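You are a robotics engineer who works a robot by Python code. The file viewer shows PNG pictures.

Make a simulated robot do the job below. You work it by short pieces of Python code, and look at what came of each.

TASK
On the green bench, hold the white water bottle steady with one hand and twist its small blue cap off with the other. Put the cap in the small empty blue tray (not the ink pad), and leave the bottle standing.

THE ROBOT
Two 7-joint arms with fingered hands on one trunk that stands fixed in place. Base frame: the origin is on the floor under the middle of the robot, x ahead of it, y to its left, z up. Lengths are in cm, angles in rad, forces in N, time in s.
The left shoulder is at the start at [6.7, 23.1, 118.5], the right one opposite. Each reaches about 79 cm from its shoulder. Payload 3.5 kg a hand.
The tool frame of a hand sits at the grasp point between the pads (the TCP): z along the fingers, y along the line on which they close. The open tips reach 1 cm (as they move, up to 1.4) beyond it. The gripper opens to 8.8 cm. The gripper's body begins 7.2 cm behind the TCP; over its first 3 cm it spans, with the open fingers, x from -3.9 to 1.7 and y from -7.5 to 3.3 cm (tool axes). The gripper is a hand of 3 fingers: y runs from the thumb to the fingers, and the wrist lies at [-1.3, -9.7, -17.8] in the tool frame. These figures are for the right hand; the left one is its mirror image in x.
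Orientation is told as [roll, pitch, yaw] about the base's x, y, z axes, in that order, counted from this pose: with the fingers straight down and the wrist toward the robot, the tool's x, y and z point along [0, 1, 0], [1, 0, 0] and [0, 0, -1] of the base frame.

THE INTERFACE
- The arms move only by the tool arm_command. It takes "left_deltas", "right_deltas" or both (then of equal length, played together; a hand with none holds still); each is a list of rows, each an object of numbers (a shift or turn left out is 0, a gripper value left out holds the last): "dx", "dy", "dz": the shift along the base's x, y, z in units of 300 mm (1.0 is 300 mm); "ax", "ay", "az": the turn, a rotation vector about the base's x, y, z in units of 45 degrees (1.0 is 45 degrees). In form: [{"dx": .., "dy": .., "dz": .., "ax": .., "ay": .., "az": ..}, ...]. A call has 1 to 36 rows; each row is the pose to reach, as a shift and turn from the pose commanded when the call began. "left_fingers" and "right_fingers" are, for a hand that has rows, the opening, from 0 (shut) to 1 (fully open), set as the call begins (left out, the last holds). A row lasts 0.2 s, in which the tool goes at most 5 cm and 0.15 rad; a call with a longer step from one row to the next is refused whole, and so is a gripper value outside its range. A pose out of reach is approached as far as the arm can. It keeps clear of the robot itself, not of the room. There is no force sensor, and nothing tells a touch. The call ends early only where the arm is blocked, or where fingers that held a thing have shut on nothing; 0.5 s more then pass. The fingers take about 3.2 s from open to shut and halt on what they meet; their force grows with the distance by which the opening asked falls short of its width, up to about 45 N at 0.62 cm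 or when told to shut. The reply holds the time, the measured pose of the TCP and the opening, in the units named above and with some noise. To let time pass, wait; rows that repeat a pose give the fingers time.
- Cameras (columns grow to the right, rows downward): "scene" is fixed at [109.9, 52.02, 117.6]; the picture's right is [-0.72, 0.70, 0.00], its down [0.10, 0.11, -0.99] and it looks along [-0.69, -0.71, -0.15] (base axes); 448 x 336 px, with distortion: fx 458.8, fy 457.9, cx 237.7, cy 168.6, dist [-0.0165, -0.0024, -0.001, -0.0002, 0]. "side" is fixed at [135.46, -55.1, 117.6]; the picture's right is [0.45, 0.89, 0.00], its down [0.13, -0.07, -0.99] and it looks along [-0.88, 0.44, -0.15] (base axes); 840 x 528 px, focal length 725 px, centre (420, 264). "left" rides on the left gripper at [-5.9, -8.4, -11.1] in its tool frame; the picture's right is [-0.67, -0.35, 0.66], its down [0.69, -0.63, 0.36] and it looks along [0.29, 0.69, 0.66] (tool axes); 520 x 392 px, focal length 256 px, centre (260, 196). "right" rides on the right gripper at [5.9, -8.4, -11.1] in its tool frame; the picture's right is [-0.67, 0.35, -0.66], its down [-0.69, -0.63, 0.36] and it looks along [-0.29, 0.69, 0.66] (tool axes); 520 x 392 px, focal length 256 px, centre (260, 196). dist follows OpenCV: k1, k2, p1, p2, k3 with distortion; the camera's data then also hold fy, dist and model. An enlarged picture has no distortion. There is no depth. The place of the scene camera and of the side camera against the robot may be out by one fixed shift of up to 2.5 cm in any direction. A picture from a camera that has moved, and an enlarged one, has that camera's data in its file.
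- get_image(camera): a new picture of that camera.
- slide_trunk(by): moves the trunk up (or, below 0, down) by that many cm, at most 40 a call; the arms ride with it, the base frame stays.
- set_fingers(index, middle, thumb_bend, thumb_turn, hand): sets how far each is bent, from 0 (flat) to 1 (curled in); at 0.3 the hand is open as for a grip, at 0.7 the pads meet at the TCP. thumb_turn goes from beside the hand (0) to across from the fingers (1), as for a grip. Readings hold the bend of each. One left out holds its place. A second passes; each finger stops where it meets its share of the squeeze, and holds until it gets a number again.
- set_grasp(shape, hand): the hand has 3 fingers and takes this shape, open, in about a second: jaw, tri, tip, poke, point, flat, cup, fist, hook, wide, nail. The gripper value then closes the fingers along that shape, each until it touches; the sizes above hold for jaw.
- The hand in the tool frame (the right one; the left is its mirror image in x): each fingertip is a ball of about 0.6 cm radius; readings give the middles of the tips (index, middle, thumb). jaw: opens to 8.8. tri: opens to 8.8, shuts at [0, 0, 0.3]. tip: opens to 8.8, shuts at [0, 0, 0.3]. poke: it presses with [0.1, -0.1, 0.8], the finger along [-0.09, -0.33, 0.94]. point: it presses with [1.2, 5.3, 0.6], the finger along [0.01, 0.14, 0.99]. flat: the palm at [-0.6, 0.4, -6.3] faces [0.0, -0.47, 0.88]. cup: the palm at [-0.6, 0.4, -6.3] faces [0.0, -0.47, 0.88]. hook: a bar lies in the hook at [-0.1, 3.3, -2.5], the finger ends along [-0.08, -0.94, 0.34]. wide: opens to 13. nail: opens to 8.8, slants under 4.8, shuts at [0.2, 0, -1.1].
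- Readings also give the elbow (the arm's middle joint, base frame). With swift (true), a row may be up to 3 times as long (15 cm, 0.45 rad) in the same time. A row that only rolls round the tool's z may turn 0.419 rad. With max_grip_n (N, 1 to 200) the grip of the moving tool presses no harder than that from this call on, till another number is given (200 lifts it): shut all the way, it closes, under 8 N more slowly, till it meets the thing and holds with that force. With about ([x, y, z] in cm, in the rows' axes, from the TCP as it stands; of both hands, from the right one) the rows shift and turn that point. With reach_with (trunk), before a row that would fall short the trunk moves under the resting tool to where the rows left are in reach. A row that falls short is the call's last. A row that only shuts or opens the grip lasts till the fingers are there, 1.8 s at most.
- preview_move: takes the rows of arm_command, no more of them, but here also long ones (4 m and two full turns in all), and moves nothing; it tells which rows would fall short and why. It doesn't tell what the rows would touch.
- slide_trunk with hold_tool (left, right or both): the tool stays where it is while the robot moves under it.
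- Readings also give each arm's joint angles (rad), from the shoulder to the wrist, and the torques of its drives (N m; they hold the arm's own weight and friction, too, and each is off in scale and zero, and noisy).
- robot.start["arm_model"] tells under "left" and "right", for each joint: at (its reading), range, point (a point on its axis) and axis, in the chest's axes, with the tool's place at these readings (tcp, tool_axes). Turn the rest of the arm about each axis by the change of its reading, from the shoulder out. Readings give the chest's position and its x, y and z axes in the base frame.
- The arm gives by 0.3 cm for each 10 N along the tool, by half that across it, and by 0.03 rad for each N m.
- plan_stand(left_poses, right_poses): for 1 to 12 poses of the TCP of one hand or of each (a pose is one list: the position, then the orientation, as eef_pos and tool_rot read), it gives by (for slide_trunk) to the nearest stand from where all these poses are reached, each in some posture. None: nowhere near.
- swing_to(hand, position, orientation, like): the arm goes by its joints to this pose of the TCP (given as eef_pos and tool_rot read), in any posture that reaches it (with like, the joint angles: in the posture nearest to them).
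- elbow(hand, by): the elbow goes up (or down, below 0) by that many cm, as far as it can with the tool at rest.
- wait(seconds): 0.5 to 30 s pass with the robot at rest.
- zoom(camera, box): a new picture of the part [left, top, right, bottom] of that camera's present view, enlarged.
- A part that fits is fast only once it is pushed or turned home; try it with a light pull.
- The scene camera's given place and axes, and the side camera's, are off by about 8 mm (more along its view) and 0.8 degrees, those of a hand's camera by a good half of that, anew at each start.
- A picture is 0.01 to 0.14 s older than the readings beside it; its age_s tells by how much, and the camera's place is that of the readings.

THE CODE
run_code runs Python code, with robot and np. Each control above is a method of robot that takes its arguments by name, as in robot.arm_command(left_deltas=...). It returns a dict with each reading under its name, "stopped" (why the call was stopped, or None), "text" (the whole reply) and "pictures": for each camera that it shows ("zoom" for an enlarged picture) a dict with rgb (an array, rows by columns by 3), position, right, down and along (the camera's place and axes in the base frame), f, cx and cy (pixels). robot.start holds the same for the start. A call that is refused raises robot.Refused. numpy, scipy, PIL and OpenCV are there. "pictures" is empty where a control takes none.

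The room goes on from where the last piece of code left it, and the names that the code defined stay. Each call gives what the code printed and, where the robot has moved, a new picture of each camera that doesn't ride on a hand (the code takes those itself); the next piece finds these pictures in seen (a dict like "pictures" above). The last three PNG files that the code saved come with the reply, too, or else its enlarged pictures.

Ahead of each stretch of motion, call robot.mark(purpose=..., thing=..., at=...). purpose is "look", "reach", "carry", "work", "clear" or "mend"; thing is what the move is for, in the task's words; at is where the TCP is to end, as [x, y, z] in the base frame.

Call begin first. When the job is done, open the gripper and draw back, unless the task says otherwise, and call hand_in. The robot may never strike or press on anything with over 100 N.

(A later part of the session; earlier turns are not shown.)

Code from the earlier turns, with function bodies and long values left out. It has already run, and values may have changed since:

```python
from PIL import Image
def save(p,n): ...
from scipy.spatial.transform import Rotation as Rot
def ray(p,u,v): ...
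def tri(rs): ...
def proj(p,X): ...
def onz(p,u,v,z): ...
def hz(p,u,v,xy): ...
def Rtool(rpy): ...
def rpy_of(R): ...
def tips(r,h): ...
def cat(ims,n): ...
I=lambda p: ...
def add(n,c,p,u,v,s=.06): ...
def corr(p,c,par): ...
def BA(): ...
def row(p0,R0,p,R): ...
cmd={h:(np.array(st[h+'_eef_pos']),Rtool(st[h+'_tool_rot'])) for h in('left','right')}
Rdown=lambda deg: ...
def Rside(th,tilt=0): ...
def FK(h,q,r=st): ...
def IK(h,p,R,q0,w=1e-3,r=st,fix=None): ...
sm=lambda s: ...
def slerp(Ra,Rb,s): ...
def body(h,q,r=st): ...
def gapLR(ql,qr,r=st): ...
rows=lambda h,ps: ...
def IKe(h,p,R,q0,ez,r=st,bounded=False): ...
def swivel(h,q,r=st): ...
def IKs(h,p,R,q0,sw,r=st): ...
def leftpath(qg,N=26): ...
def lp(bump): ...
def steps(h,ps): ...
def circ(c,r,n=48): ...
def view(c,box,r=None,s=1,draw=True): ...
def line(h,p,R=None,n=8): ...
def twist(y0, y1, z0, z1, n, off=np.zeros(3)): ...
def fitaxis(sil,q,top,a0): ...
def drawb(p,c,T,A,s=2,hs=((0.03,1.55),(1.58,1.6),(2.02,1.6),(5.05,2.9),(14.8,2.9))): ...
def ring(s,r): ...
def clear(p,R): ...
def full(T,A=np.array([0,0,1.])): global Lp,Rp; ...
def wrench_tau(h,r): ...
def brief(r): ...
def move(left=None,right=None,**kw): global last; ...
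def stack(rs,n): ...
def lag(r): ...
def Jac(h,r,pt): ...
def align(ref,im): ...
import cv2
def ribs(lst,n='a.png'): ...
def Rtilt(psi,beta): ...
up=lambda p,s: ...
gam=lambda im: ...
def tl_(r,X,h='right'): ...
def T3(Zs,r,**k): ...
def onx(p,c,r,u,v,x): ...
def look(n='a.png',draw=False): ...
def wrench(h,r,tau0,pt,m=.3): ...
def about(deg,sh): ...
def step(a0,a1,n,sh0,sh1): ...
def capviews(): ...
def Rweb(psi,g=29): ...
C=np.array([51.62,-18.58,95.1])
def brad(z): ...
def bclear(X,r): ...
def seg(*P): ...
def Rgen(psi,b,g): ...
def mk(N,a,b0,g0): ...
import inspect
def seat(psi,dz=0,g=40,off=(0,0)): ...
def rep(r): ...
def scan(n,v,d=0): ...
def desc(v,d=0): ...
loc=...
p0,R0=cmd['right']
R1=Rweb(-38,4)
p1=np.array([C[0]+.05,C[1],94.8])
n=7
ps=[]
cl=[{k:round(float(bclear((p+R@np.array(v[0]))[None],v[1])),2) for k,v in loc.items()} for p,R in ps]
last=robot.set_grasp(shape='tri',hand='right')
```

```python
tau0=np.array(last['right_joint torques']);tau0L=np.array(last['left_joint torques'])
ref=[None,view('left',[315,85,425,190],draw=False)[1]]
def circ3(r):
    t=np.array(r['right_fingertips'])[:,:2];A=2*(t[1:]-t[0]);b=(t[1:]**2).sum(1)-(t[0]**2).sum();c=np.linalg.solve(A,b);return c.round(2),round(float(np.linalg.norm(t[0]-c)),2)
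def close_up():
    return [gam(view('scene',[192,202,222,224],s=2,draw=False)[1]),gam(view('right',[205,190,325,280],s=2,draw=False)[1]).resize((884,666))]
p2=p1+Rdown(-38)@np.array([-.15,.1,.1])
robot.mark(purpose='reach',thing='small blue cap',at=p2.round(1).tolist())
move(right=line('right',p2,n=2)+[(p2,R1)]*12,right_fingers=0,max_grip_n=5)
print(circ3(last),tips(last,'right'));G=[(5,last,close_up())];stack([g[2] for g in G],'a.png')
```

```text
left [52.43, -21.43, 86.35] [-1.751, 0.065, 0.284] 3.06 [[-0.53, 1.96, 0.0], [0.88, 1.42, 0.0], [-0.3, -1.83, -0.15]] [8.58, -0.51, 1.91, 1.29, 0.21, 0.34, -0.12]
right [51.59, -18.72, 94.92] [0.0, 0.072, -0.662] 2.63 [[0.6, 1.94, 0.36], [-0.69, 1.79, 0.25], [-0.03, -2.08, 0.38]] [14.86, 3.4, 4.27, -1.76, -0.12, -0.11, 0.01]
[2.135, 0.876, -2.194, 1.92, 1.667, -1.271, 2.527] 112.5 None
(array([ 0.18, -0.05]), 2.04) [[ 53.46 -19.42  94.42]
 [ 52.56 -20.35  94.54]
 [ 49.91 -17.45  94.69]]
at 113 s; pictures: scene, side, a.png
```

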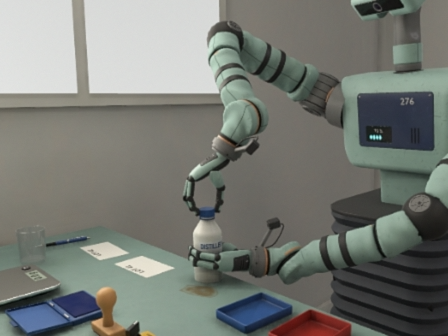

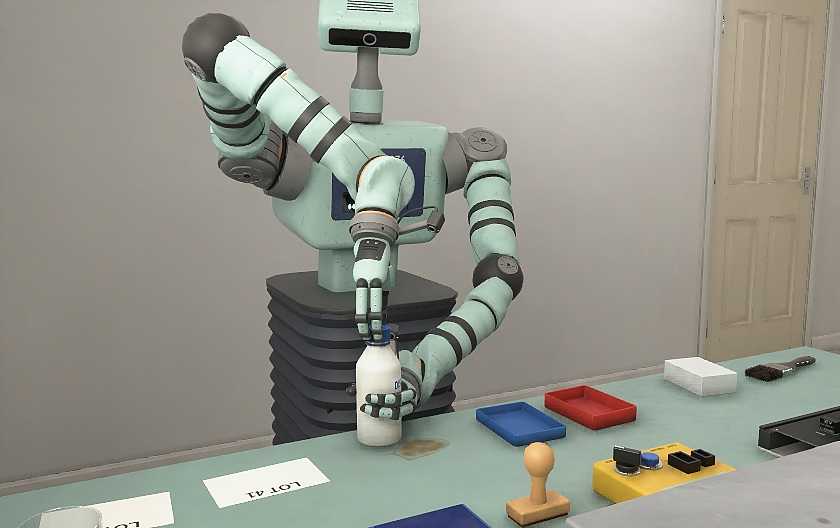

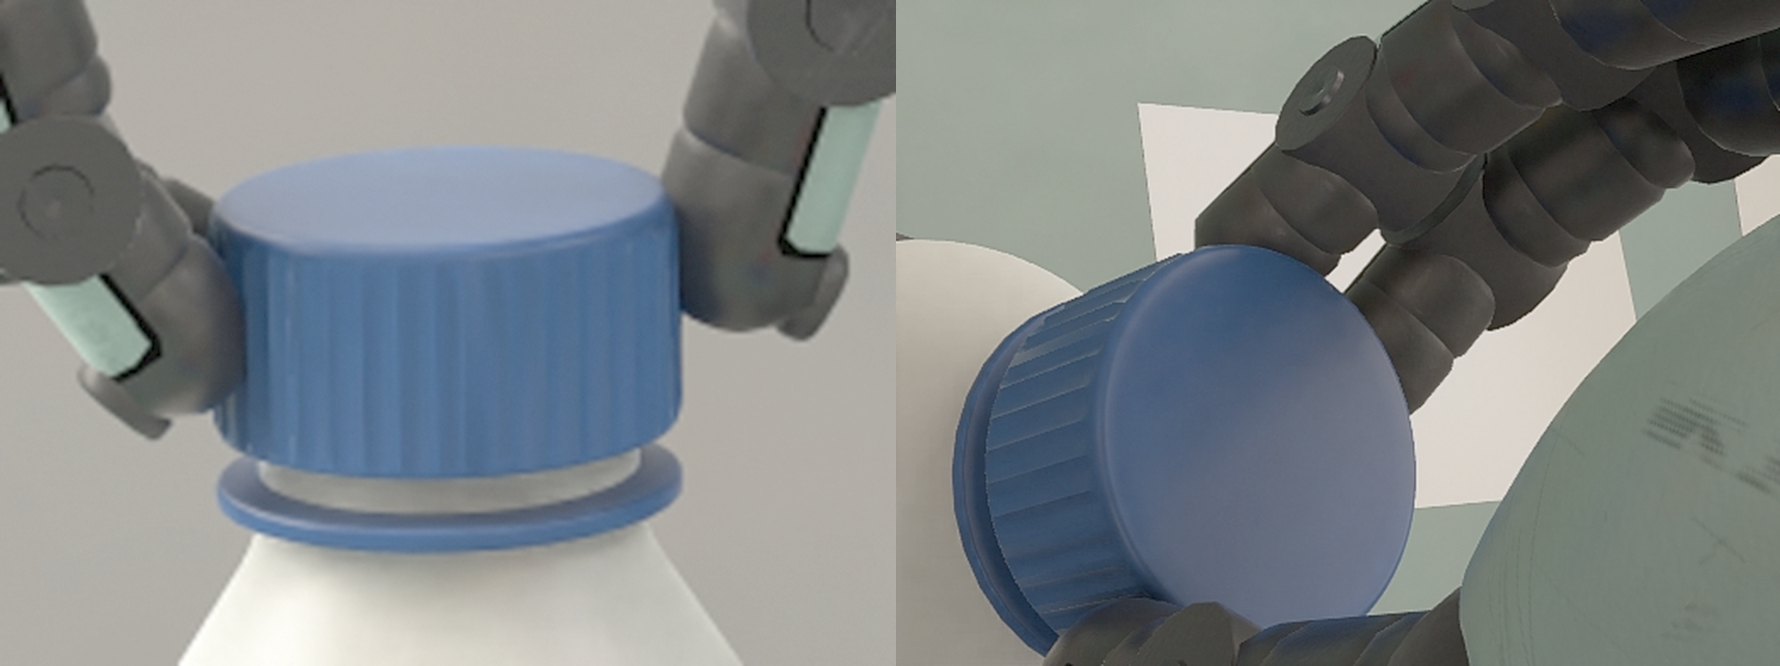

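```python
for F in(1,13):
    move(right=[(p2,R1)]*2,right_fingers=0,max_grip_n=F)
    print(F,circ3(last));G.append((F,last,close_up()))
stack([g[2] for g in G],'a.png')
```

```text
left [52.43, -21.43, 86.35] [-1.751, 0.065, 0.284] 3.06 [[-0.53, 1.96, 0.0], [0.88, 1.42, 0.0], [-0.3, -1.83, -0.15]] [8.73, -0.53, 2.05, 1.36, 0.22, 0.37, -0.11]
right [51.58, -18.72, 94.95] [0.0, 0.072, -0.662] 2.45 [[0.83, 1.85, 0.36], [-0.7, 1.86, 0.19], [-0.01, -2.19, 0.34]] [14.04, 2.86, 4.34, -1.97, -0.13, -0.11, -0.05]
[2.136, 0.876, -2.194, 1.92, 1.669, -1.271, 2.527] 113.4 None
1 (array([ 0.05, -0.1 ]), 2.1)
left [52.44, -21.43, 86.35] [-1.752, 0.069, 0.287] 3.06 [[-0.53, 1.96, 0.0], [0.88, 1.42, 0.0], [-0.3, -1.83, -0.15]] [8.77, -0.5, 1.8, 1.45, 0.16, 0.36, -0.12]
right [51.57, -18.72, 94.9] [0.0, 0.072, -0.662] 2.52 [[0.68, 1.87, 0.29], [-0.75, 1.79, 0.25], [-0.11, -1.94, 0.23]] [15.3, 3.46, 4.45, -2.31, -0.25, -0.14, 0.04]
[2.135, 0.876, -2.194, 1.922, 1.665, -1.271, 2.527] 114.3 None
13 (array([0.07, 0.01]), 1.96)
at 114 s; pictures: scene, side, a.png
```

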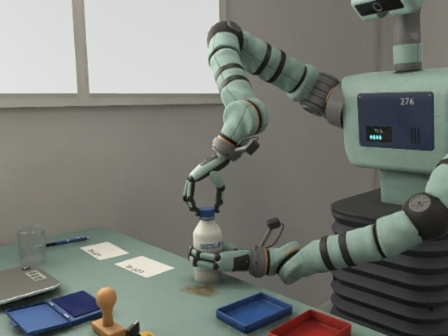

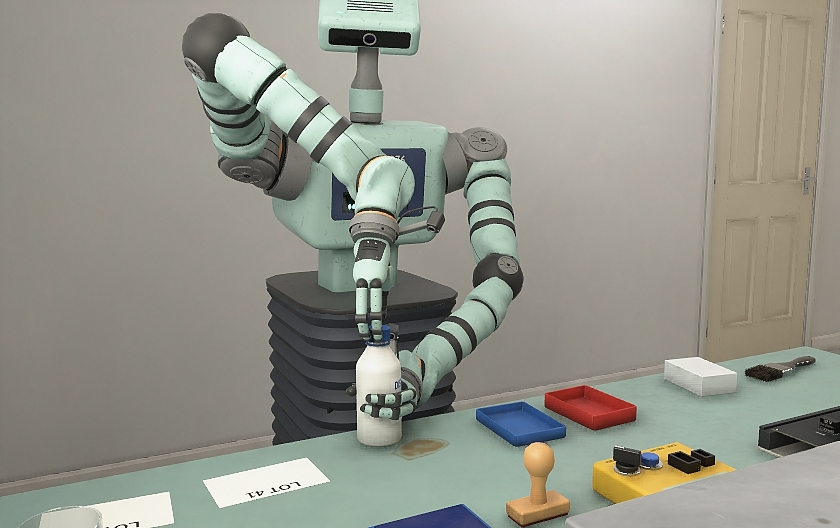

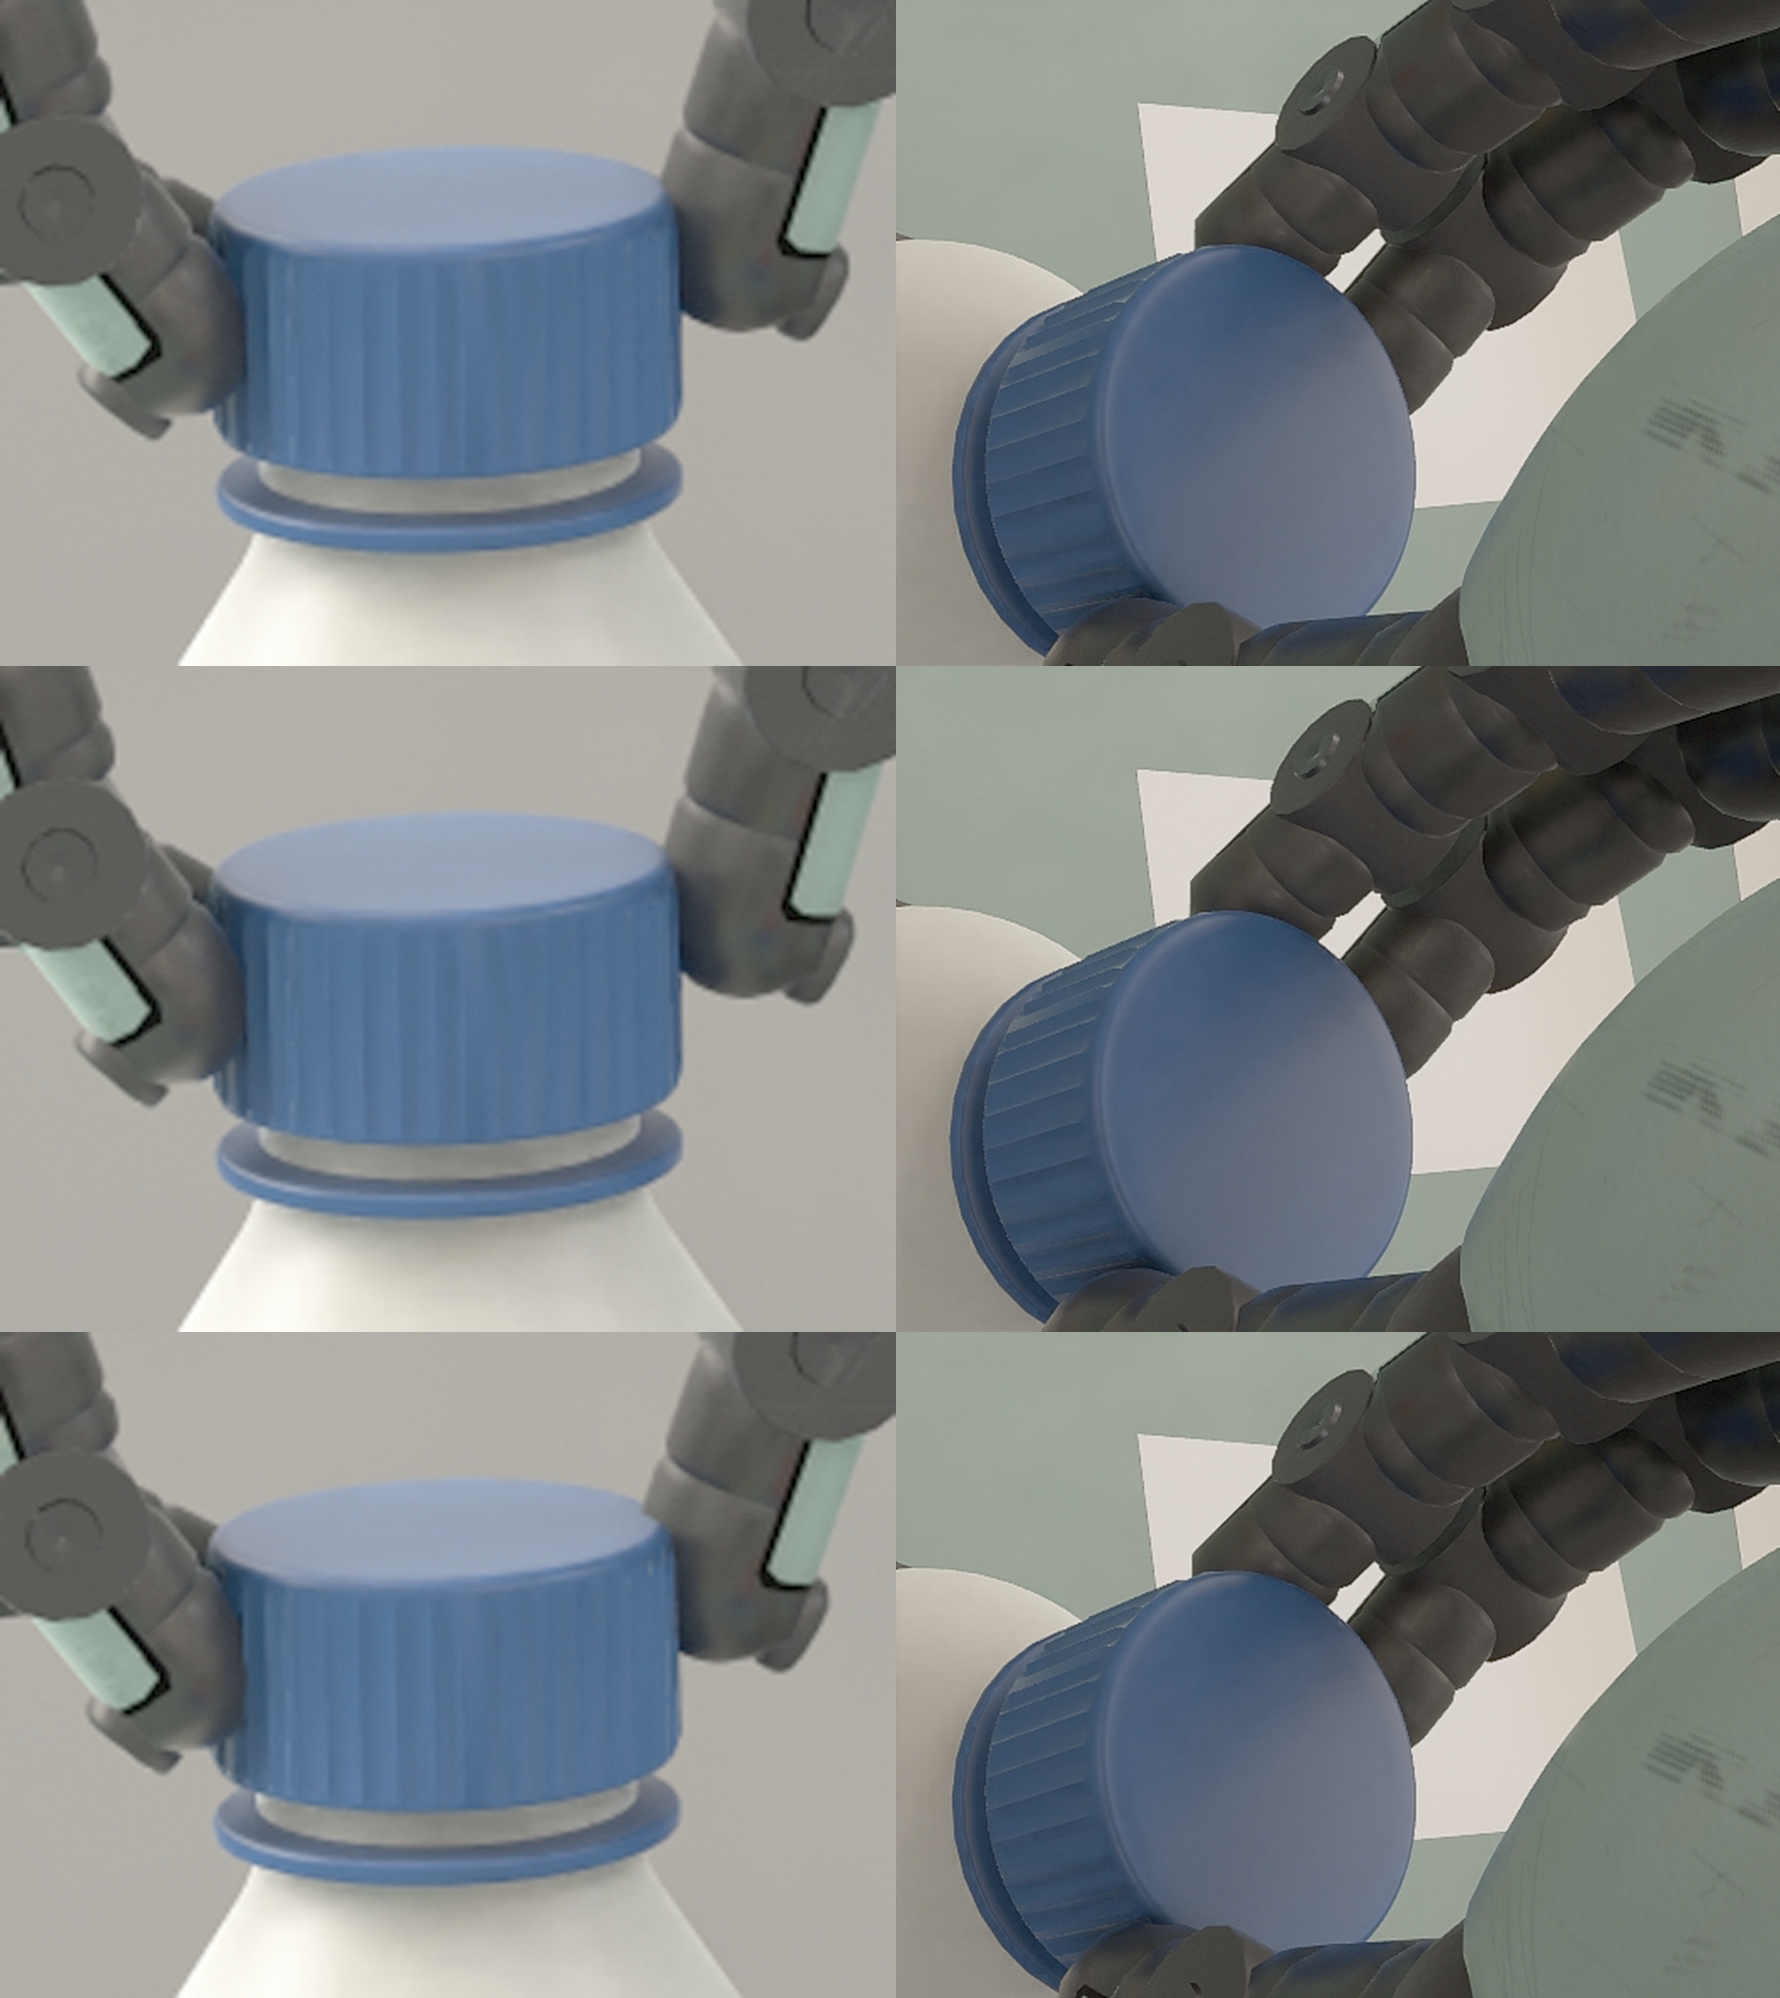

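```python
def turn(deg,n,dz=0,shift=(0,0,0),c=None):
    p0,R0=cmd['right'];c=np.array([C[0],C[1],0]) if c is None else np.array(c);out=[]
    w=np.ones(n)
    if n>3:w[0]=w[-1]=.5
    for s in np.cumsum(w)/w.sum():
        Z=Rot.from_rotvec([0,0,np.radians(deg*s)]).as_matrix();R=Z@R0
        out.append((c+Z@(p0-c)+[0,0,dz*s]+R@np.array(shift)*s,R))
    return out
def rib():return view('scene',[196,203,222,222],s=2,draw=False)[1]
def ribstack(L,n='b.png'):
    ims=[]
    for im in L:
        a=np.array(im).astype(np.float32);b=a[:,:,2]
        w=(cv2.GaussianBlur(b,(0,0),sigmaX=1.5,sigmaY=8)-cv2.GaussianBlur(b,(0,0),16))*9+128
        ims.append([Image.fromarray(np.clip(w[250:400],0,255).astype(np.uint8)).convert('RGB')])
    stack(ims,n)
RB=[rib()];ref=[None,view('left',[315,85,425,190],draw=False)[1]]
robot.mark(purpose='work',thing='small blue cap',at=p2.round(1).tolist())
G2=[]
move(right=turn(14,3));rep(last);RB.append(rib());G2.append(close_up())
stack([G[-1][2],G2[-1]],'a.png');ribstack(RB);ribs([ref,[None,view('left',[315,85,425,190],draw=False)[1]]],'c.png')
```

```text
left [52.46, -21.41, 86.39] [-1.751, 0.068, 0.292] 3.01 [[-0.48, 1.98, 0.01], [1.11, 1.42, 0.04], [-0.17, -1.83, -0.07]] [7.97, -2.12, 0.78, 1.05, 0.16, 0.99, -0.28]
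right [51.55, -18.75, 94.92] [-0.005, 0.069, -0.423] 2.48 [[0.68, 1.87, 0.29], [-0.9, 1.71, 0.36], [0.31, -1.91, 0.21]] [15.09, 1.86, 6.37, -1.83, -0.4, 0.72, 0.01]
[2.1, 0.958, -2.161, 1.972, 1.508, -1.182, 2.316] 115.4 None
wrench [ 1.87  5.78 -1.45 -0.02  0.02  0.12] [1.61 1.33 1.85 0.25 0.24 0.14] cap in tool [ 0.18 -0.02 -0.18] defl [-0.15 -0.    0.22] [-0.3  0.1 -0.2]
dtau [ 0.42 -1.9   2.13  0.34 -0.2   0.95  0.04] L [-0.63 -1.64 -1.2  -0.12 -0.02  0.73 -0.17]
[-0. -0.]
[-4.81 -0.21]
at 115 s; pictures: scene, side, a.png, b.png, c.png
```

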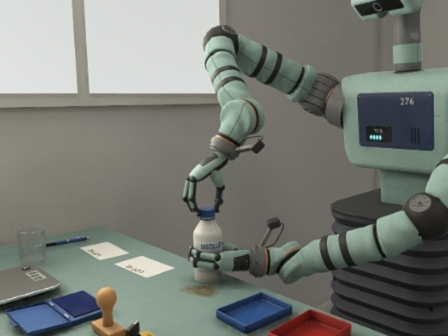

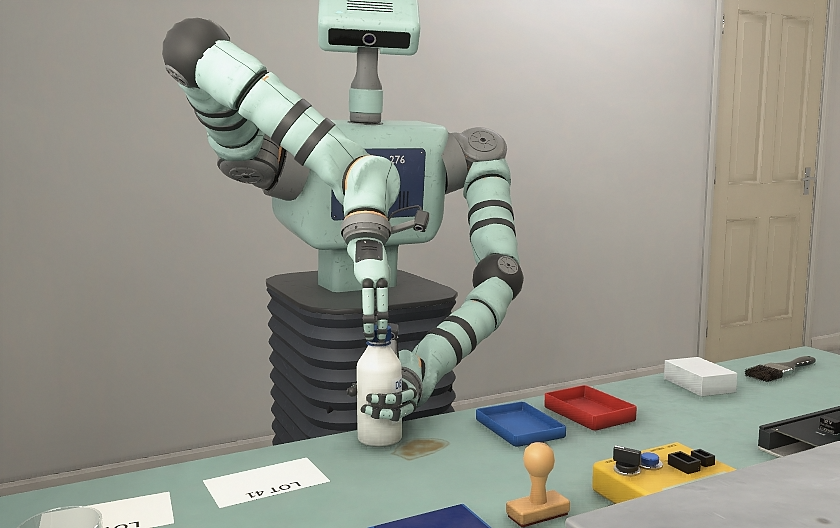

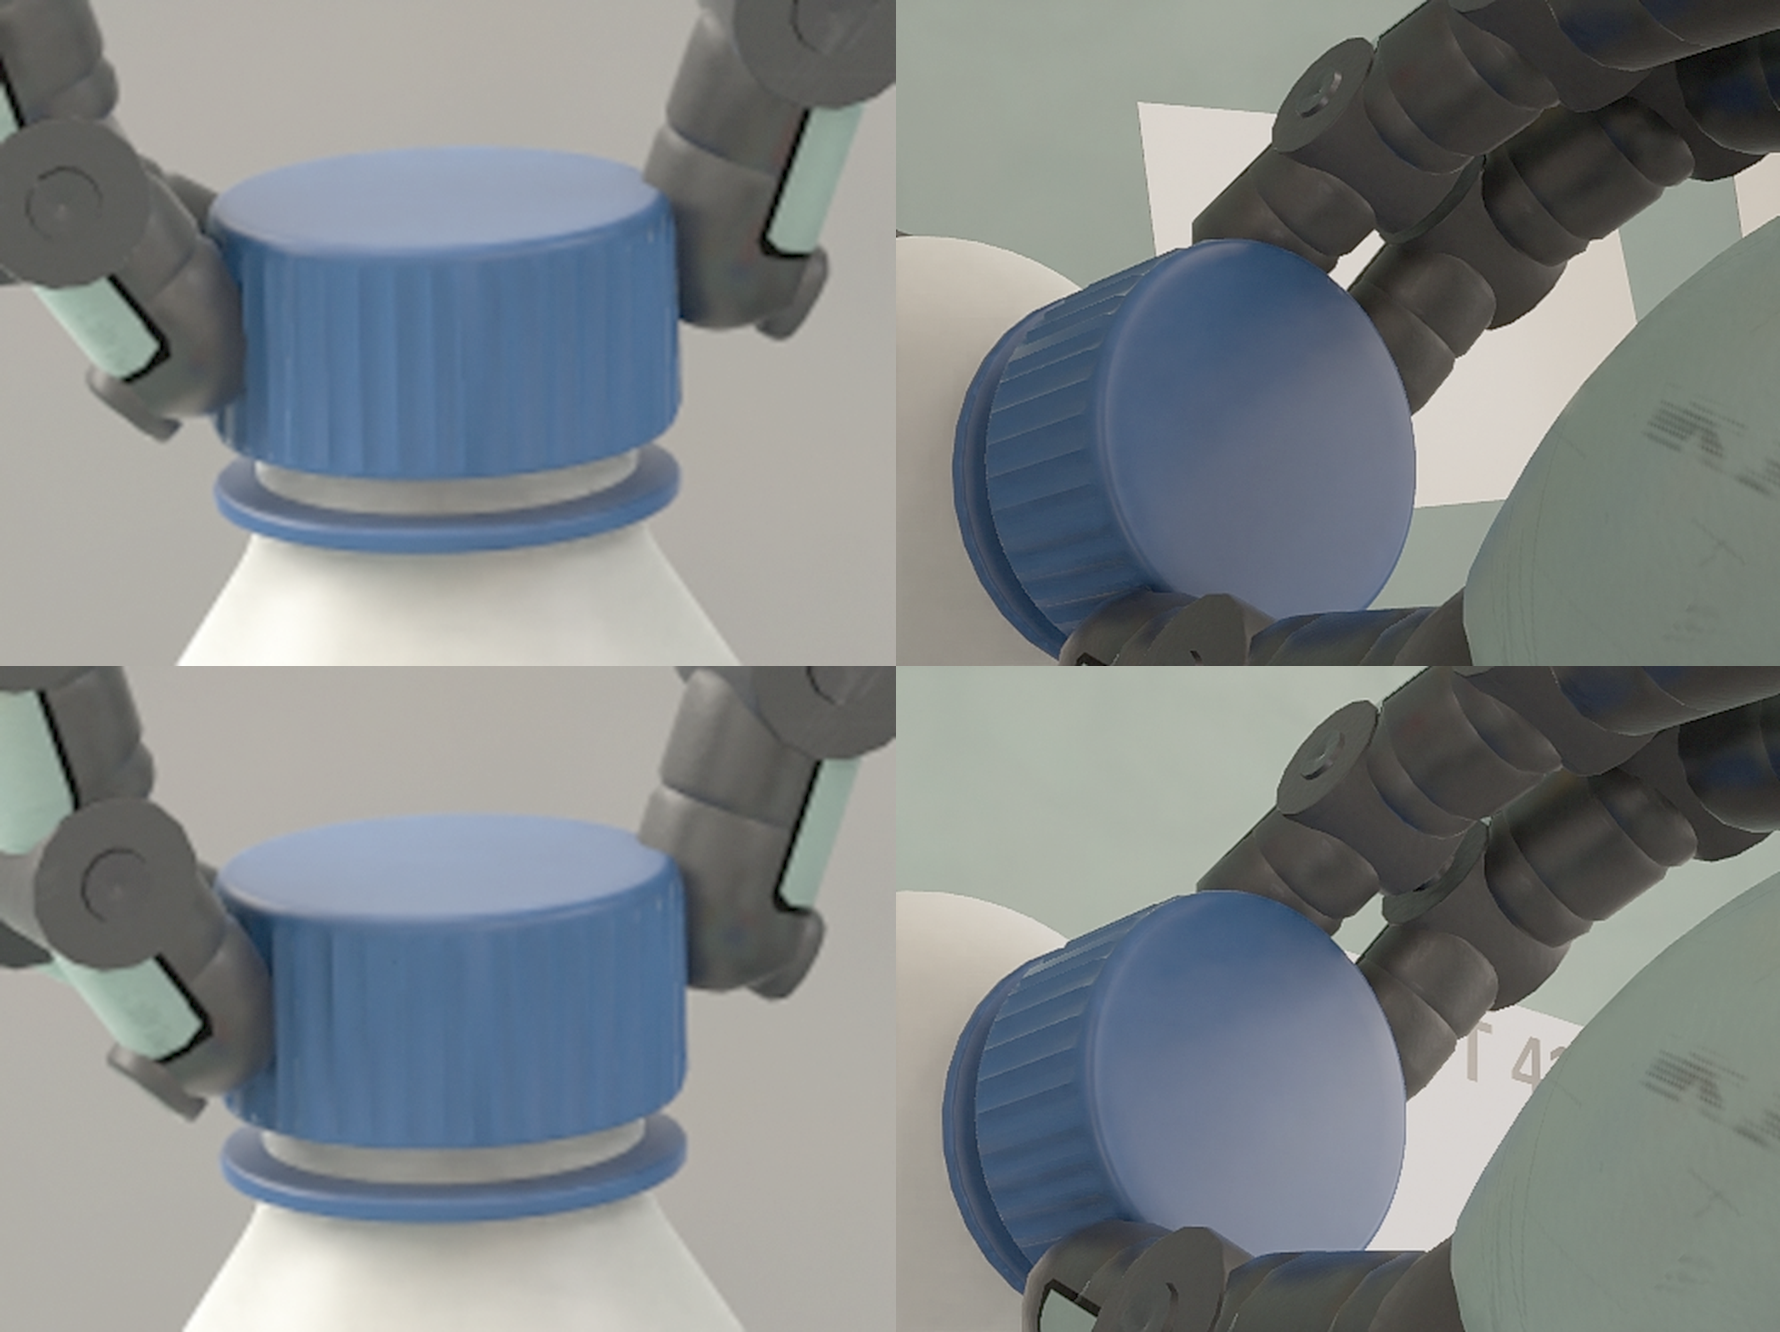

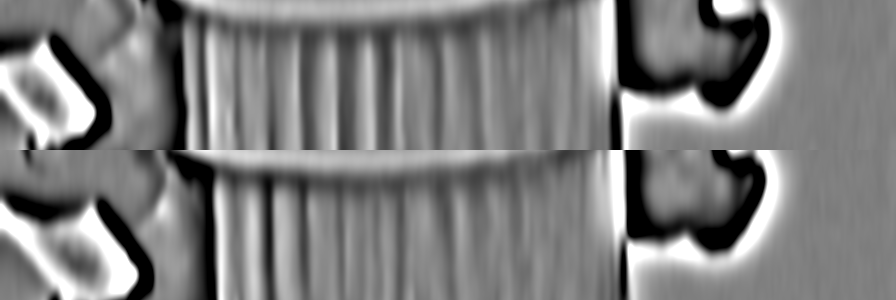

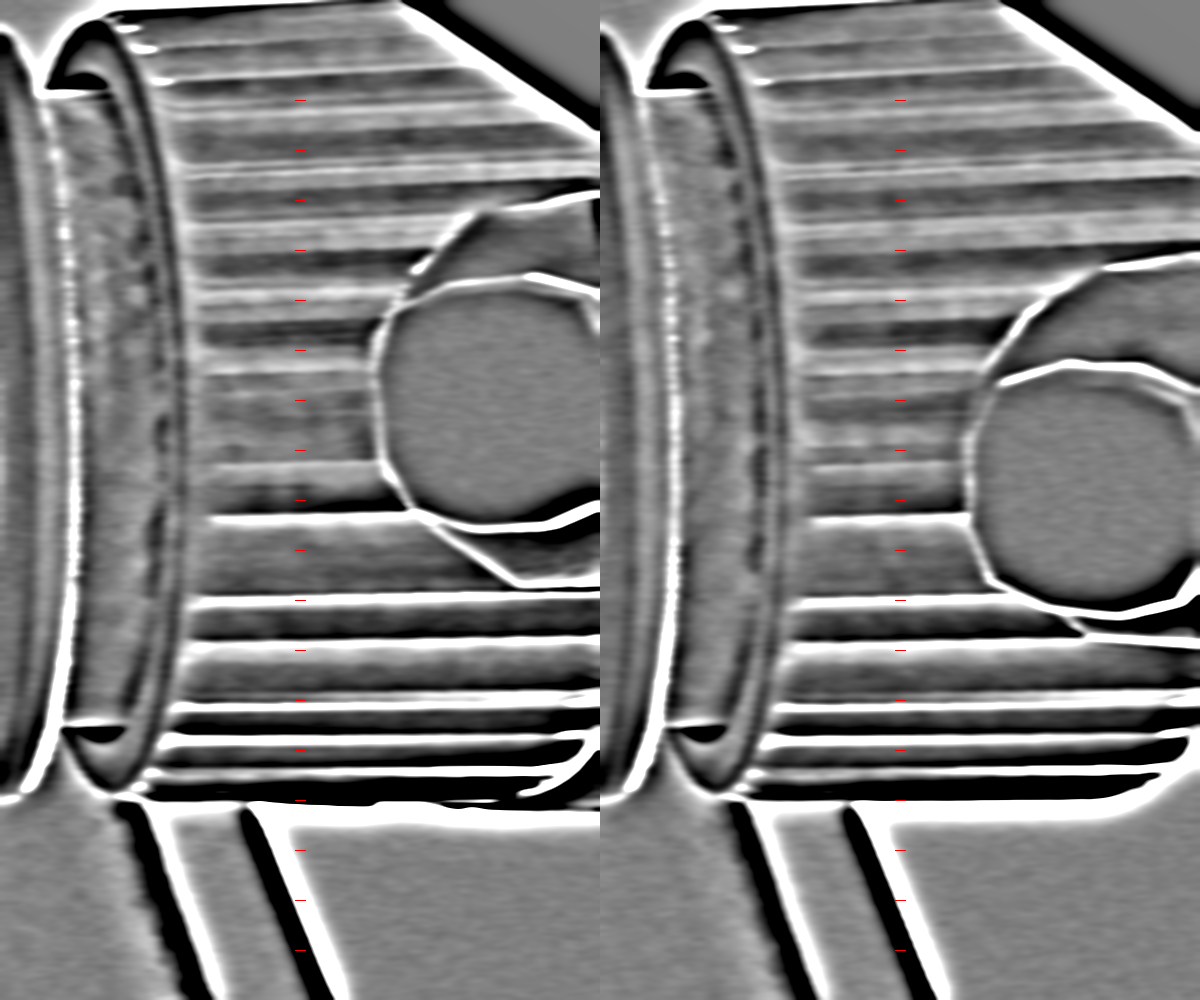

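```python
H=[(13,last,G2[-1])]
for F in(20,30,200):
    move(right=[cmd['right']]*2,right_fingers=0,max_grip_n=F)
    print(F,circ3(last));H.append((F,last,close_up()))
rep(last)
stack([g[2] for g in H[1:]],'a.png')
def track(a,b,box):
    A=np.array(a.convert('L')).astype(np.float32);B_=np.array(b.convert('L')).astype(np.float32)
    l,t,r_,bt=box;m=cv2.matchTemplate(B_,A[t:bt,l:r_],cv2.TM_CCOEFF_NORMED);_,v,_,(x,y)=cv2.minMaxLoc(m);return np.array([x-l,y-t])
for F,r_,cu in H:
    ring=track(H[0][2][0],cu[0],(240,480,720,620));th=track(H[0][2][0],cu[0],(740,200,840,345));ix=track(H[0][2][0],cu[0],(95,340,215,460))
    print(F,ring,th-ring,ix-ring)
```

```text
left [52.47, -21.41, 86.39] [-1.751, 0.068, 0.292] 3.01 [[-0.48, 1.98, 0.01], [1.11, 1.42, 0.04], [-0.17, -1.83, -0.07]] [7.34, -2.07, 0.65, 0.99, 0.15, 0.93, -0.25]
right [51.57, -18.76, 94.92] [-0.004, 0.066, -0.427] 2.16 [[0.8, 1.89, 0.4], [-0.79, 1.53, 0.41], [0.18, -1.82, 0.24]] [15.83, 0.66, 6.56, -1.43, -0.29, 0.68, -0.05]
[2.1, 0.958, -2.161, 1.972, 1.508, -1.183, 2.32] 116.0 None
20 (array([0.38, 0.05]), 1.88)
left [52.48, -21.41, 86.38] [-1.75, 0.07, 0.292] 3.01 [[-0.48, 1.98, 0.01], [1.11, 1.42, 0.04], [-0.17, -1.83, -0.07]] [7.57, -2.16, 0.64, 1.11, 0.15, 1.01, -0.27]
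right [51.53, -18.83, 94.85] [-0.004, 0.064, -0.427] 2.07 [[0.79, 1.92, 0.34], [-0.75, 1.69, 0.29], [0.16, -1.81, 0.24]] [16.08, 0.76, 6.46, -1.36, -0.36, 0.7, -0.08]
[2.1, 0.956, -2.162, 1.972, 1.506, -1.185, 2.325] 116.5 None
30 (array([0.28, 0.09]), 1.9)
left [52.49, -21.42, 86.38] [-1.75, 0.07, 0.293] 3.01 [[-0.48, 1.98, 0.01], [1.11, 1.42, 0.04], [-0.17, -1.83, -0.07]] [7.46, -1.9, 0.6, 1.18, 0.2, 0.96, -0.26]
right [51.55, -18.8, 94.84] [-0.006, 0.061, -0.428] 1.76 [[0.79, 1.92, 0.34], [-0.87, 1.75, 0.31], [0.15, -1.74, 0.26]] [15.41, 1.46, 6.78, -1.59, -0.34, 0.63, -0.12]
[2.101, 0.955, -2.162, 1.974, 1.503, -1.187, 2.33] 117.2 None
200 (array([0.13, 0.15]), 1.89)
wrench [ 0.46  5.9   0.27 -0.1   0.08  0.19] [1.62 1.34 1.85 0.25 0.24 0.14] cap in tool [ 0.23 -0.04 -0.26] defl [-0.15 -0.05  0.14] [-0.5 -0.3 -0.5]
dtau [ 0.74 -2.3   2.54  0.58 -0.14  0.86 -0.09] L [-1.14 -1.42 -1.38  0.01  0.02  0.7  -0.15]
13 [0 0] [0 0] [0 0]
20 [-2  0] [-7  2] [10  3]
30 [-6  0] [-15   1] [12  1]
200 [-10   0] [-22   0] [18  1]
at 117 s; pictures: scene, side, a.png
```

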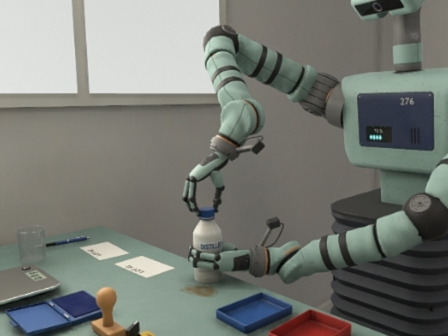

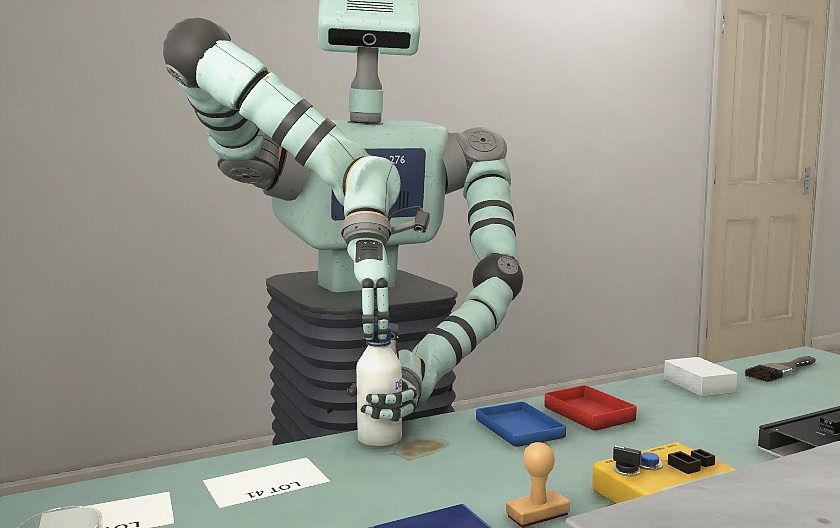

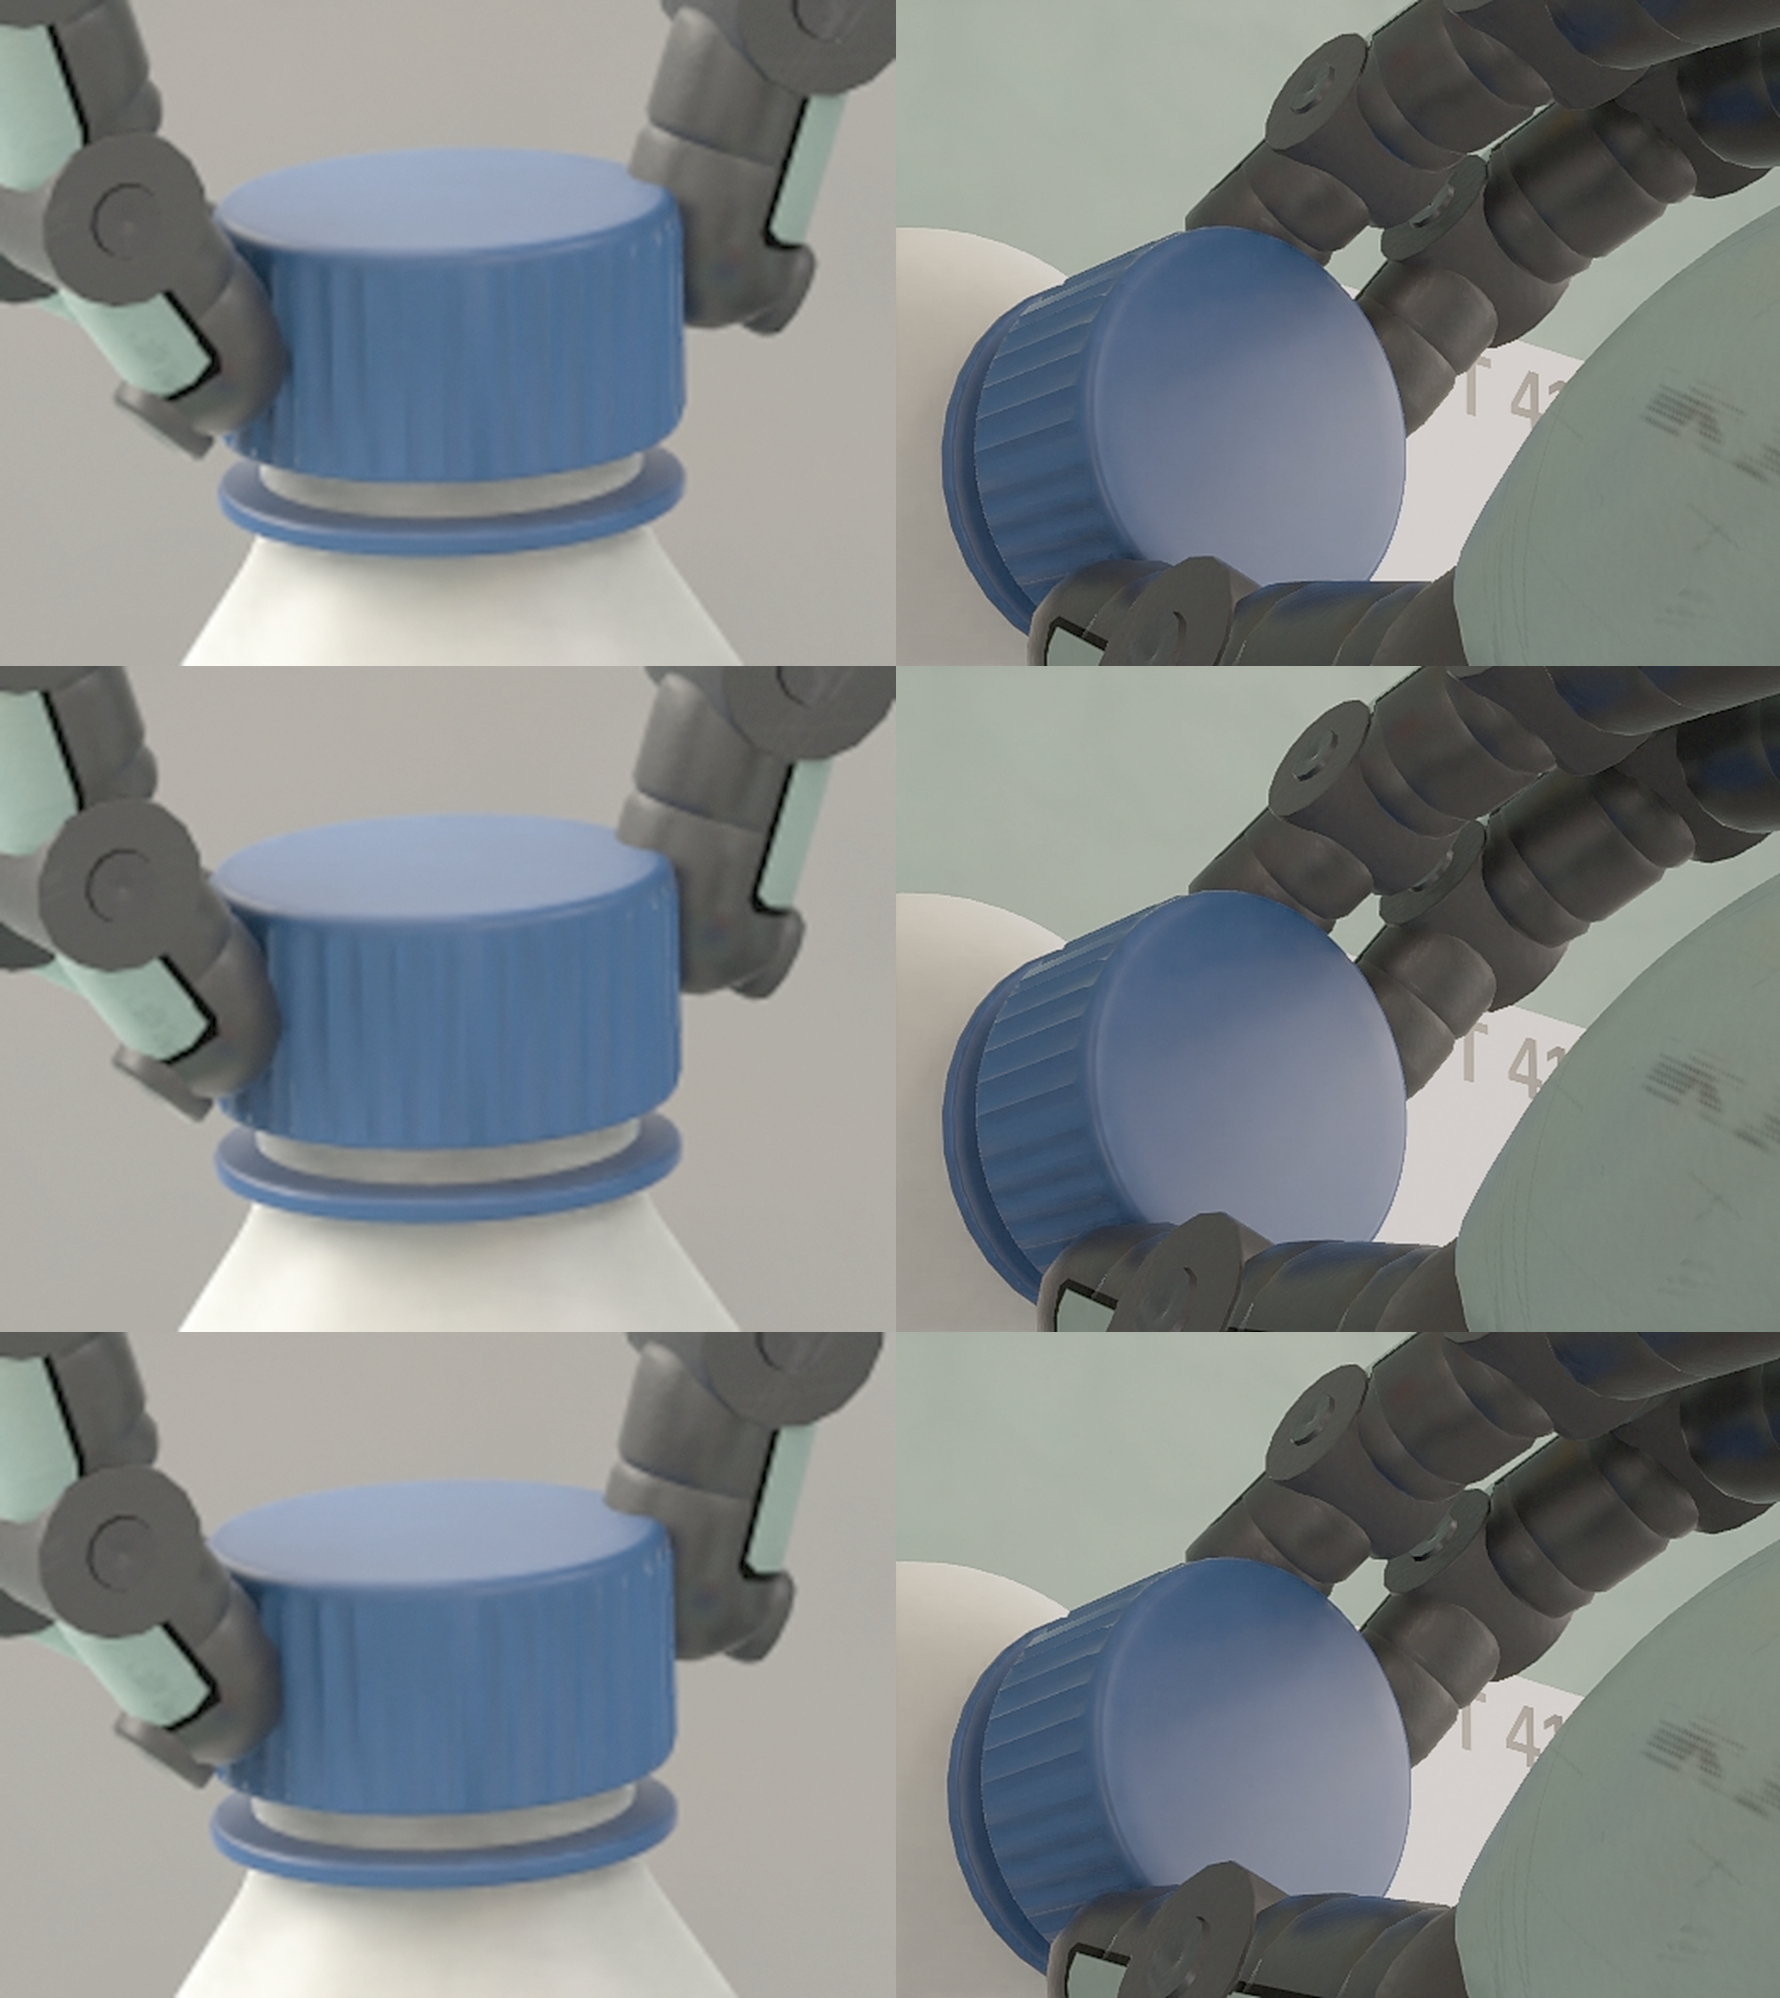

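```python
last=robot.set_fingers(index=0.72,middle=0.52,thumb_bend=0.7,hand='right');brief(last);print(last['right_bend']);rep(last)
cu=close_up();stack([H[-1][2],cu],'a.png')
ring=track(H[0][2][0],cu[0],(240,480,720,620));print(ring,track(H[0][2][0],cu[0],(740,200,840,345))-ring,track(H[0][2][0],cu[0],(95,340,215,460))-ring)
look('b.png')
```

```text
left [52.35, -21.38, 86.43] [-1.749, 0.067, 0.29] 3.01 [[-0.45, 1.89, -0.03], [1.11, 1.42, 0.04], [-0.12, -1.82, -0.08]] [7.66, 0.71, 1.4, 0.65, 0.4, 0.58, -0.1]
right [51.63, -18.33, 95.07] [0.0, 0.066, -0.421] 2.3 [[0.55, 1.94, 0.65], [-0.89, 2.66, 0.27], [-0.45, -1.79, 0.42]] [11.14, 3.47, 1.98, -1.14, 0.13, -0.37, -0.36]
[2.103, 0.956, -2.157, 1.97, 1.51, -1.182, 2.318] 118.2 None
[0.54, 0.51, 0.69, 1.0]
wrench [-0.6  -2.36 -6.41 -0.01  0.    0.27] [1.6  1.32 1.82 0.26 0.24 0.14] cap in tool [-0.23  0.09 -0.04] defl [-0.07  0.42  0.37] [-0.1 -0.2 -0.1]
dtau [-3.53 -0.29 -2.26  1.03  0.33 -0.14 -0.33] L [-0.94  1.19 -0.58 -0.52  0.22  0.32  0.01]
[-14 -13] [-4  0] [39  3]
at 118 s; pictures: scene, side, a.png, b.png
```

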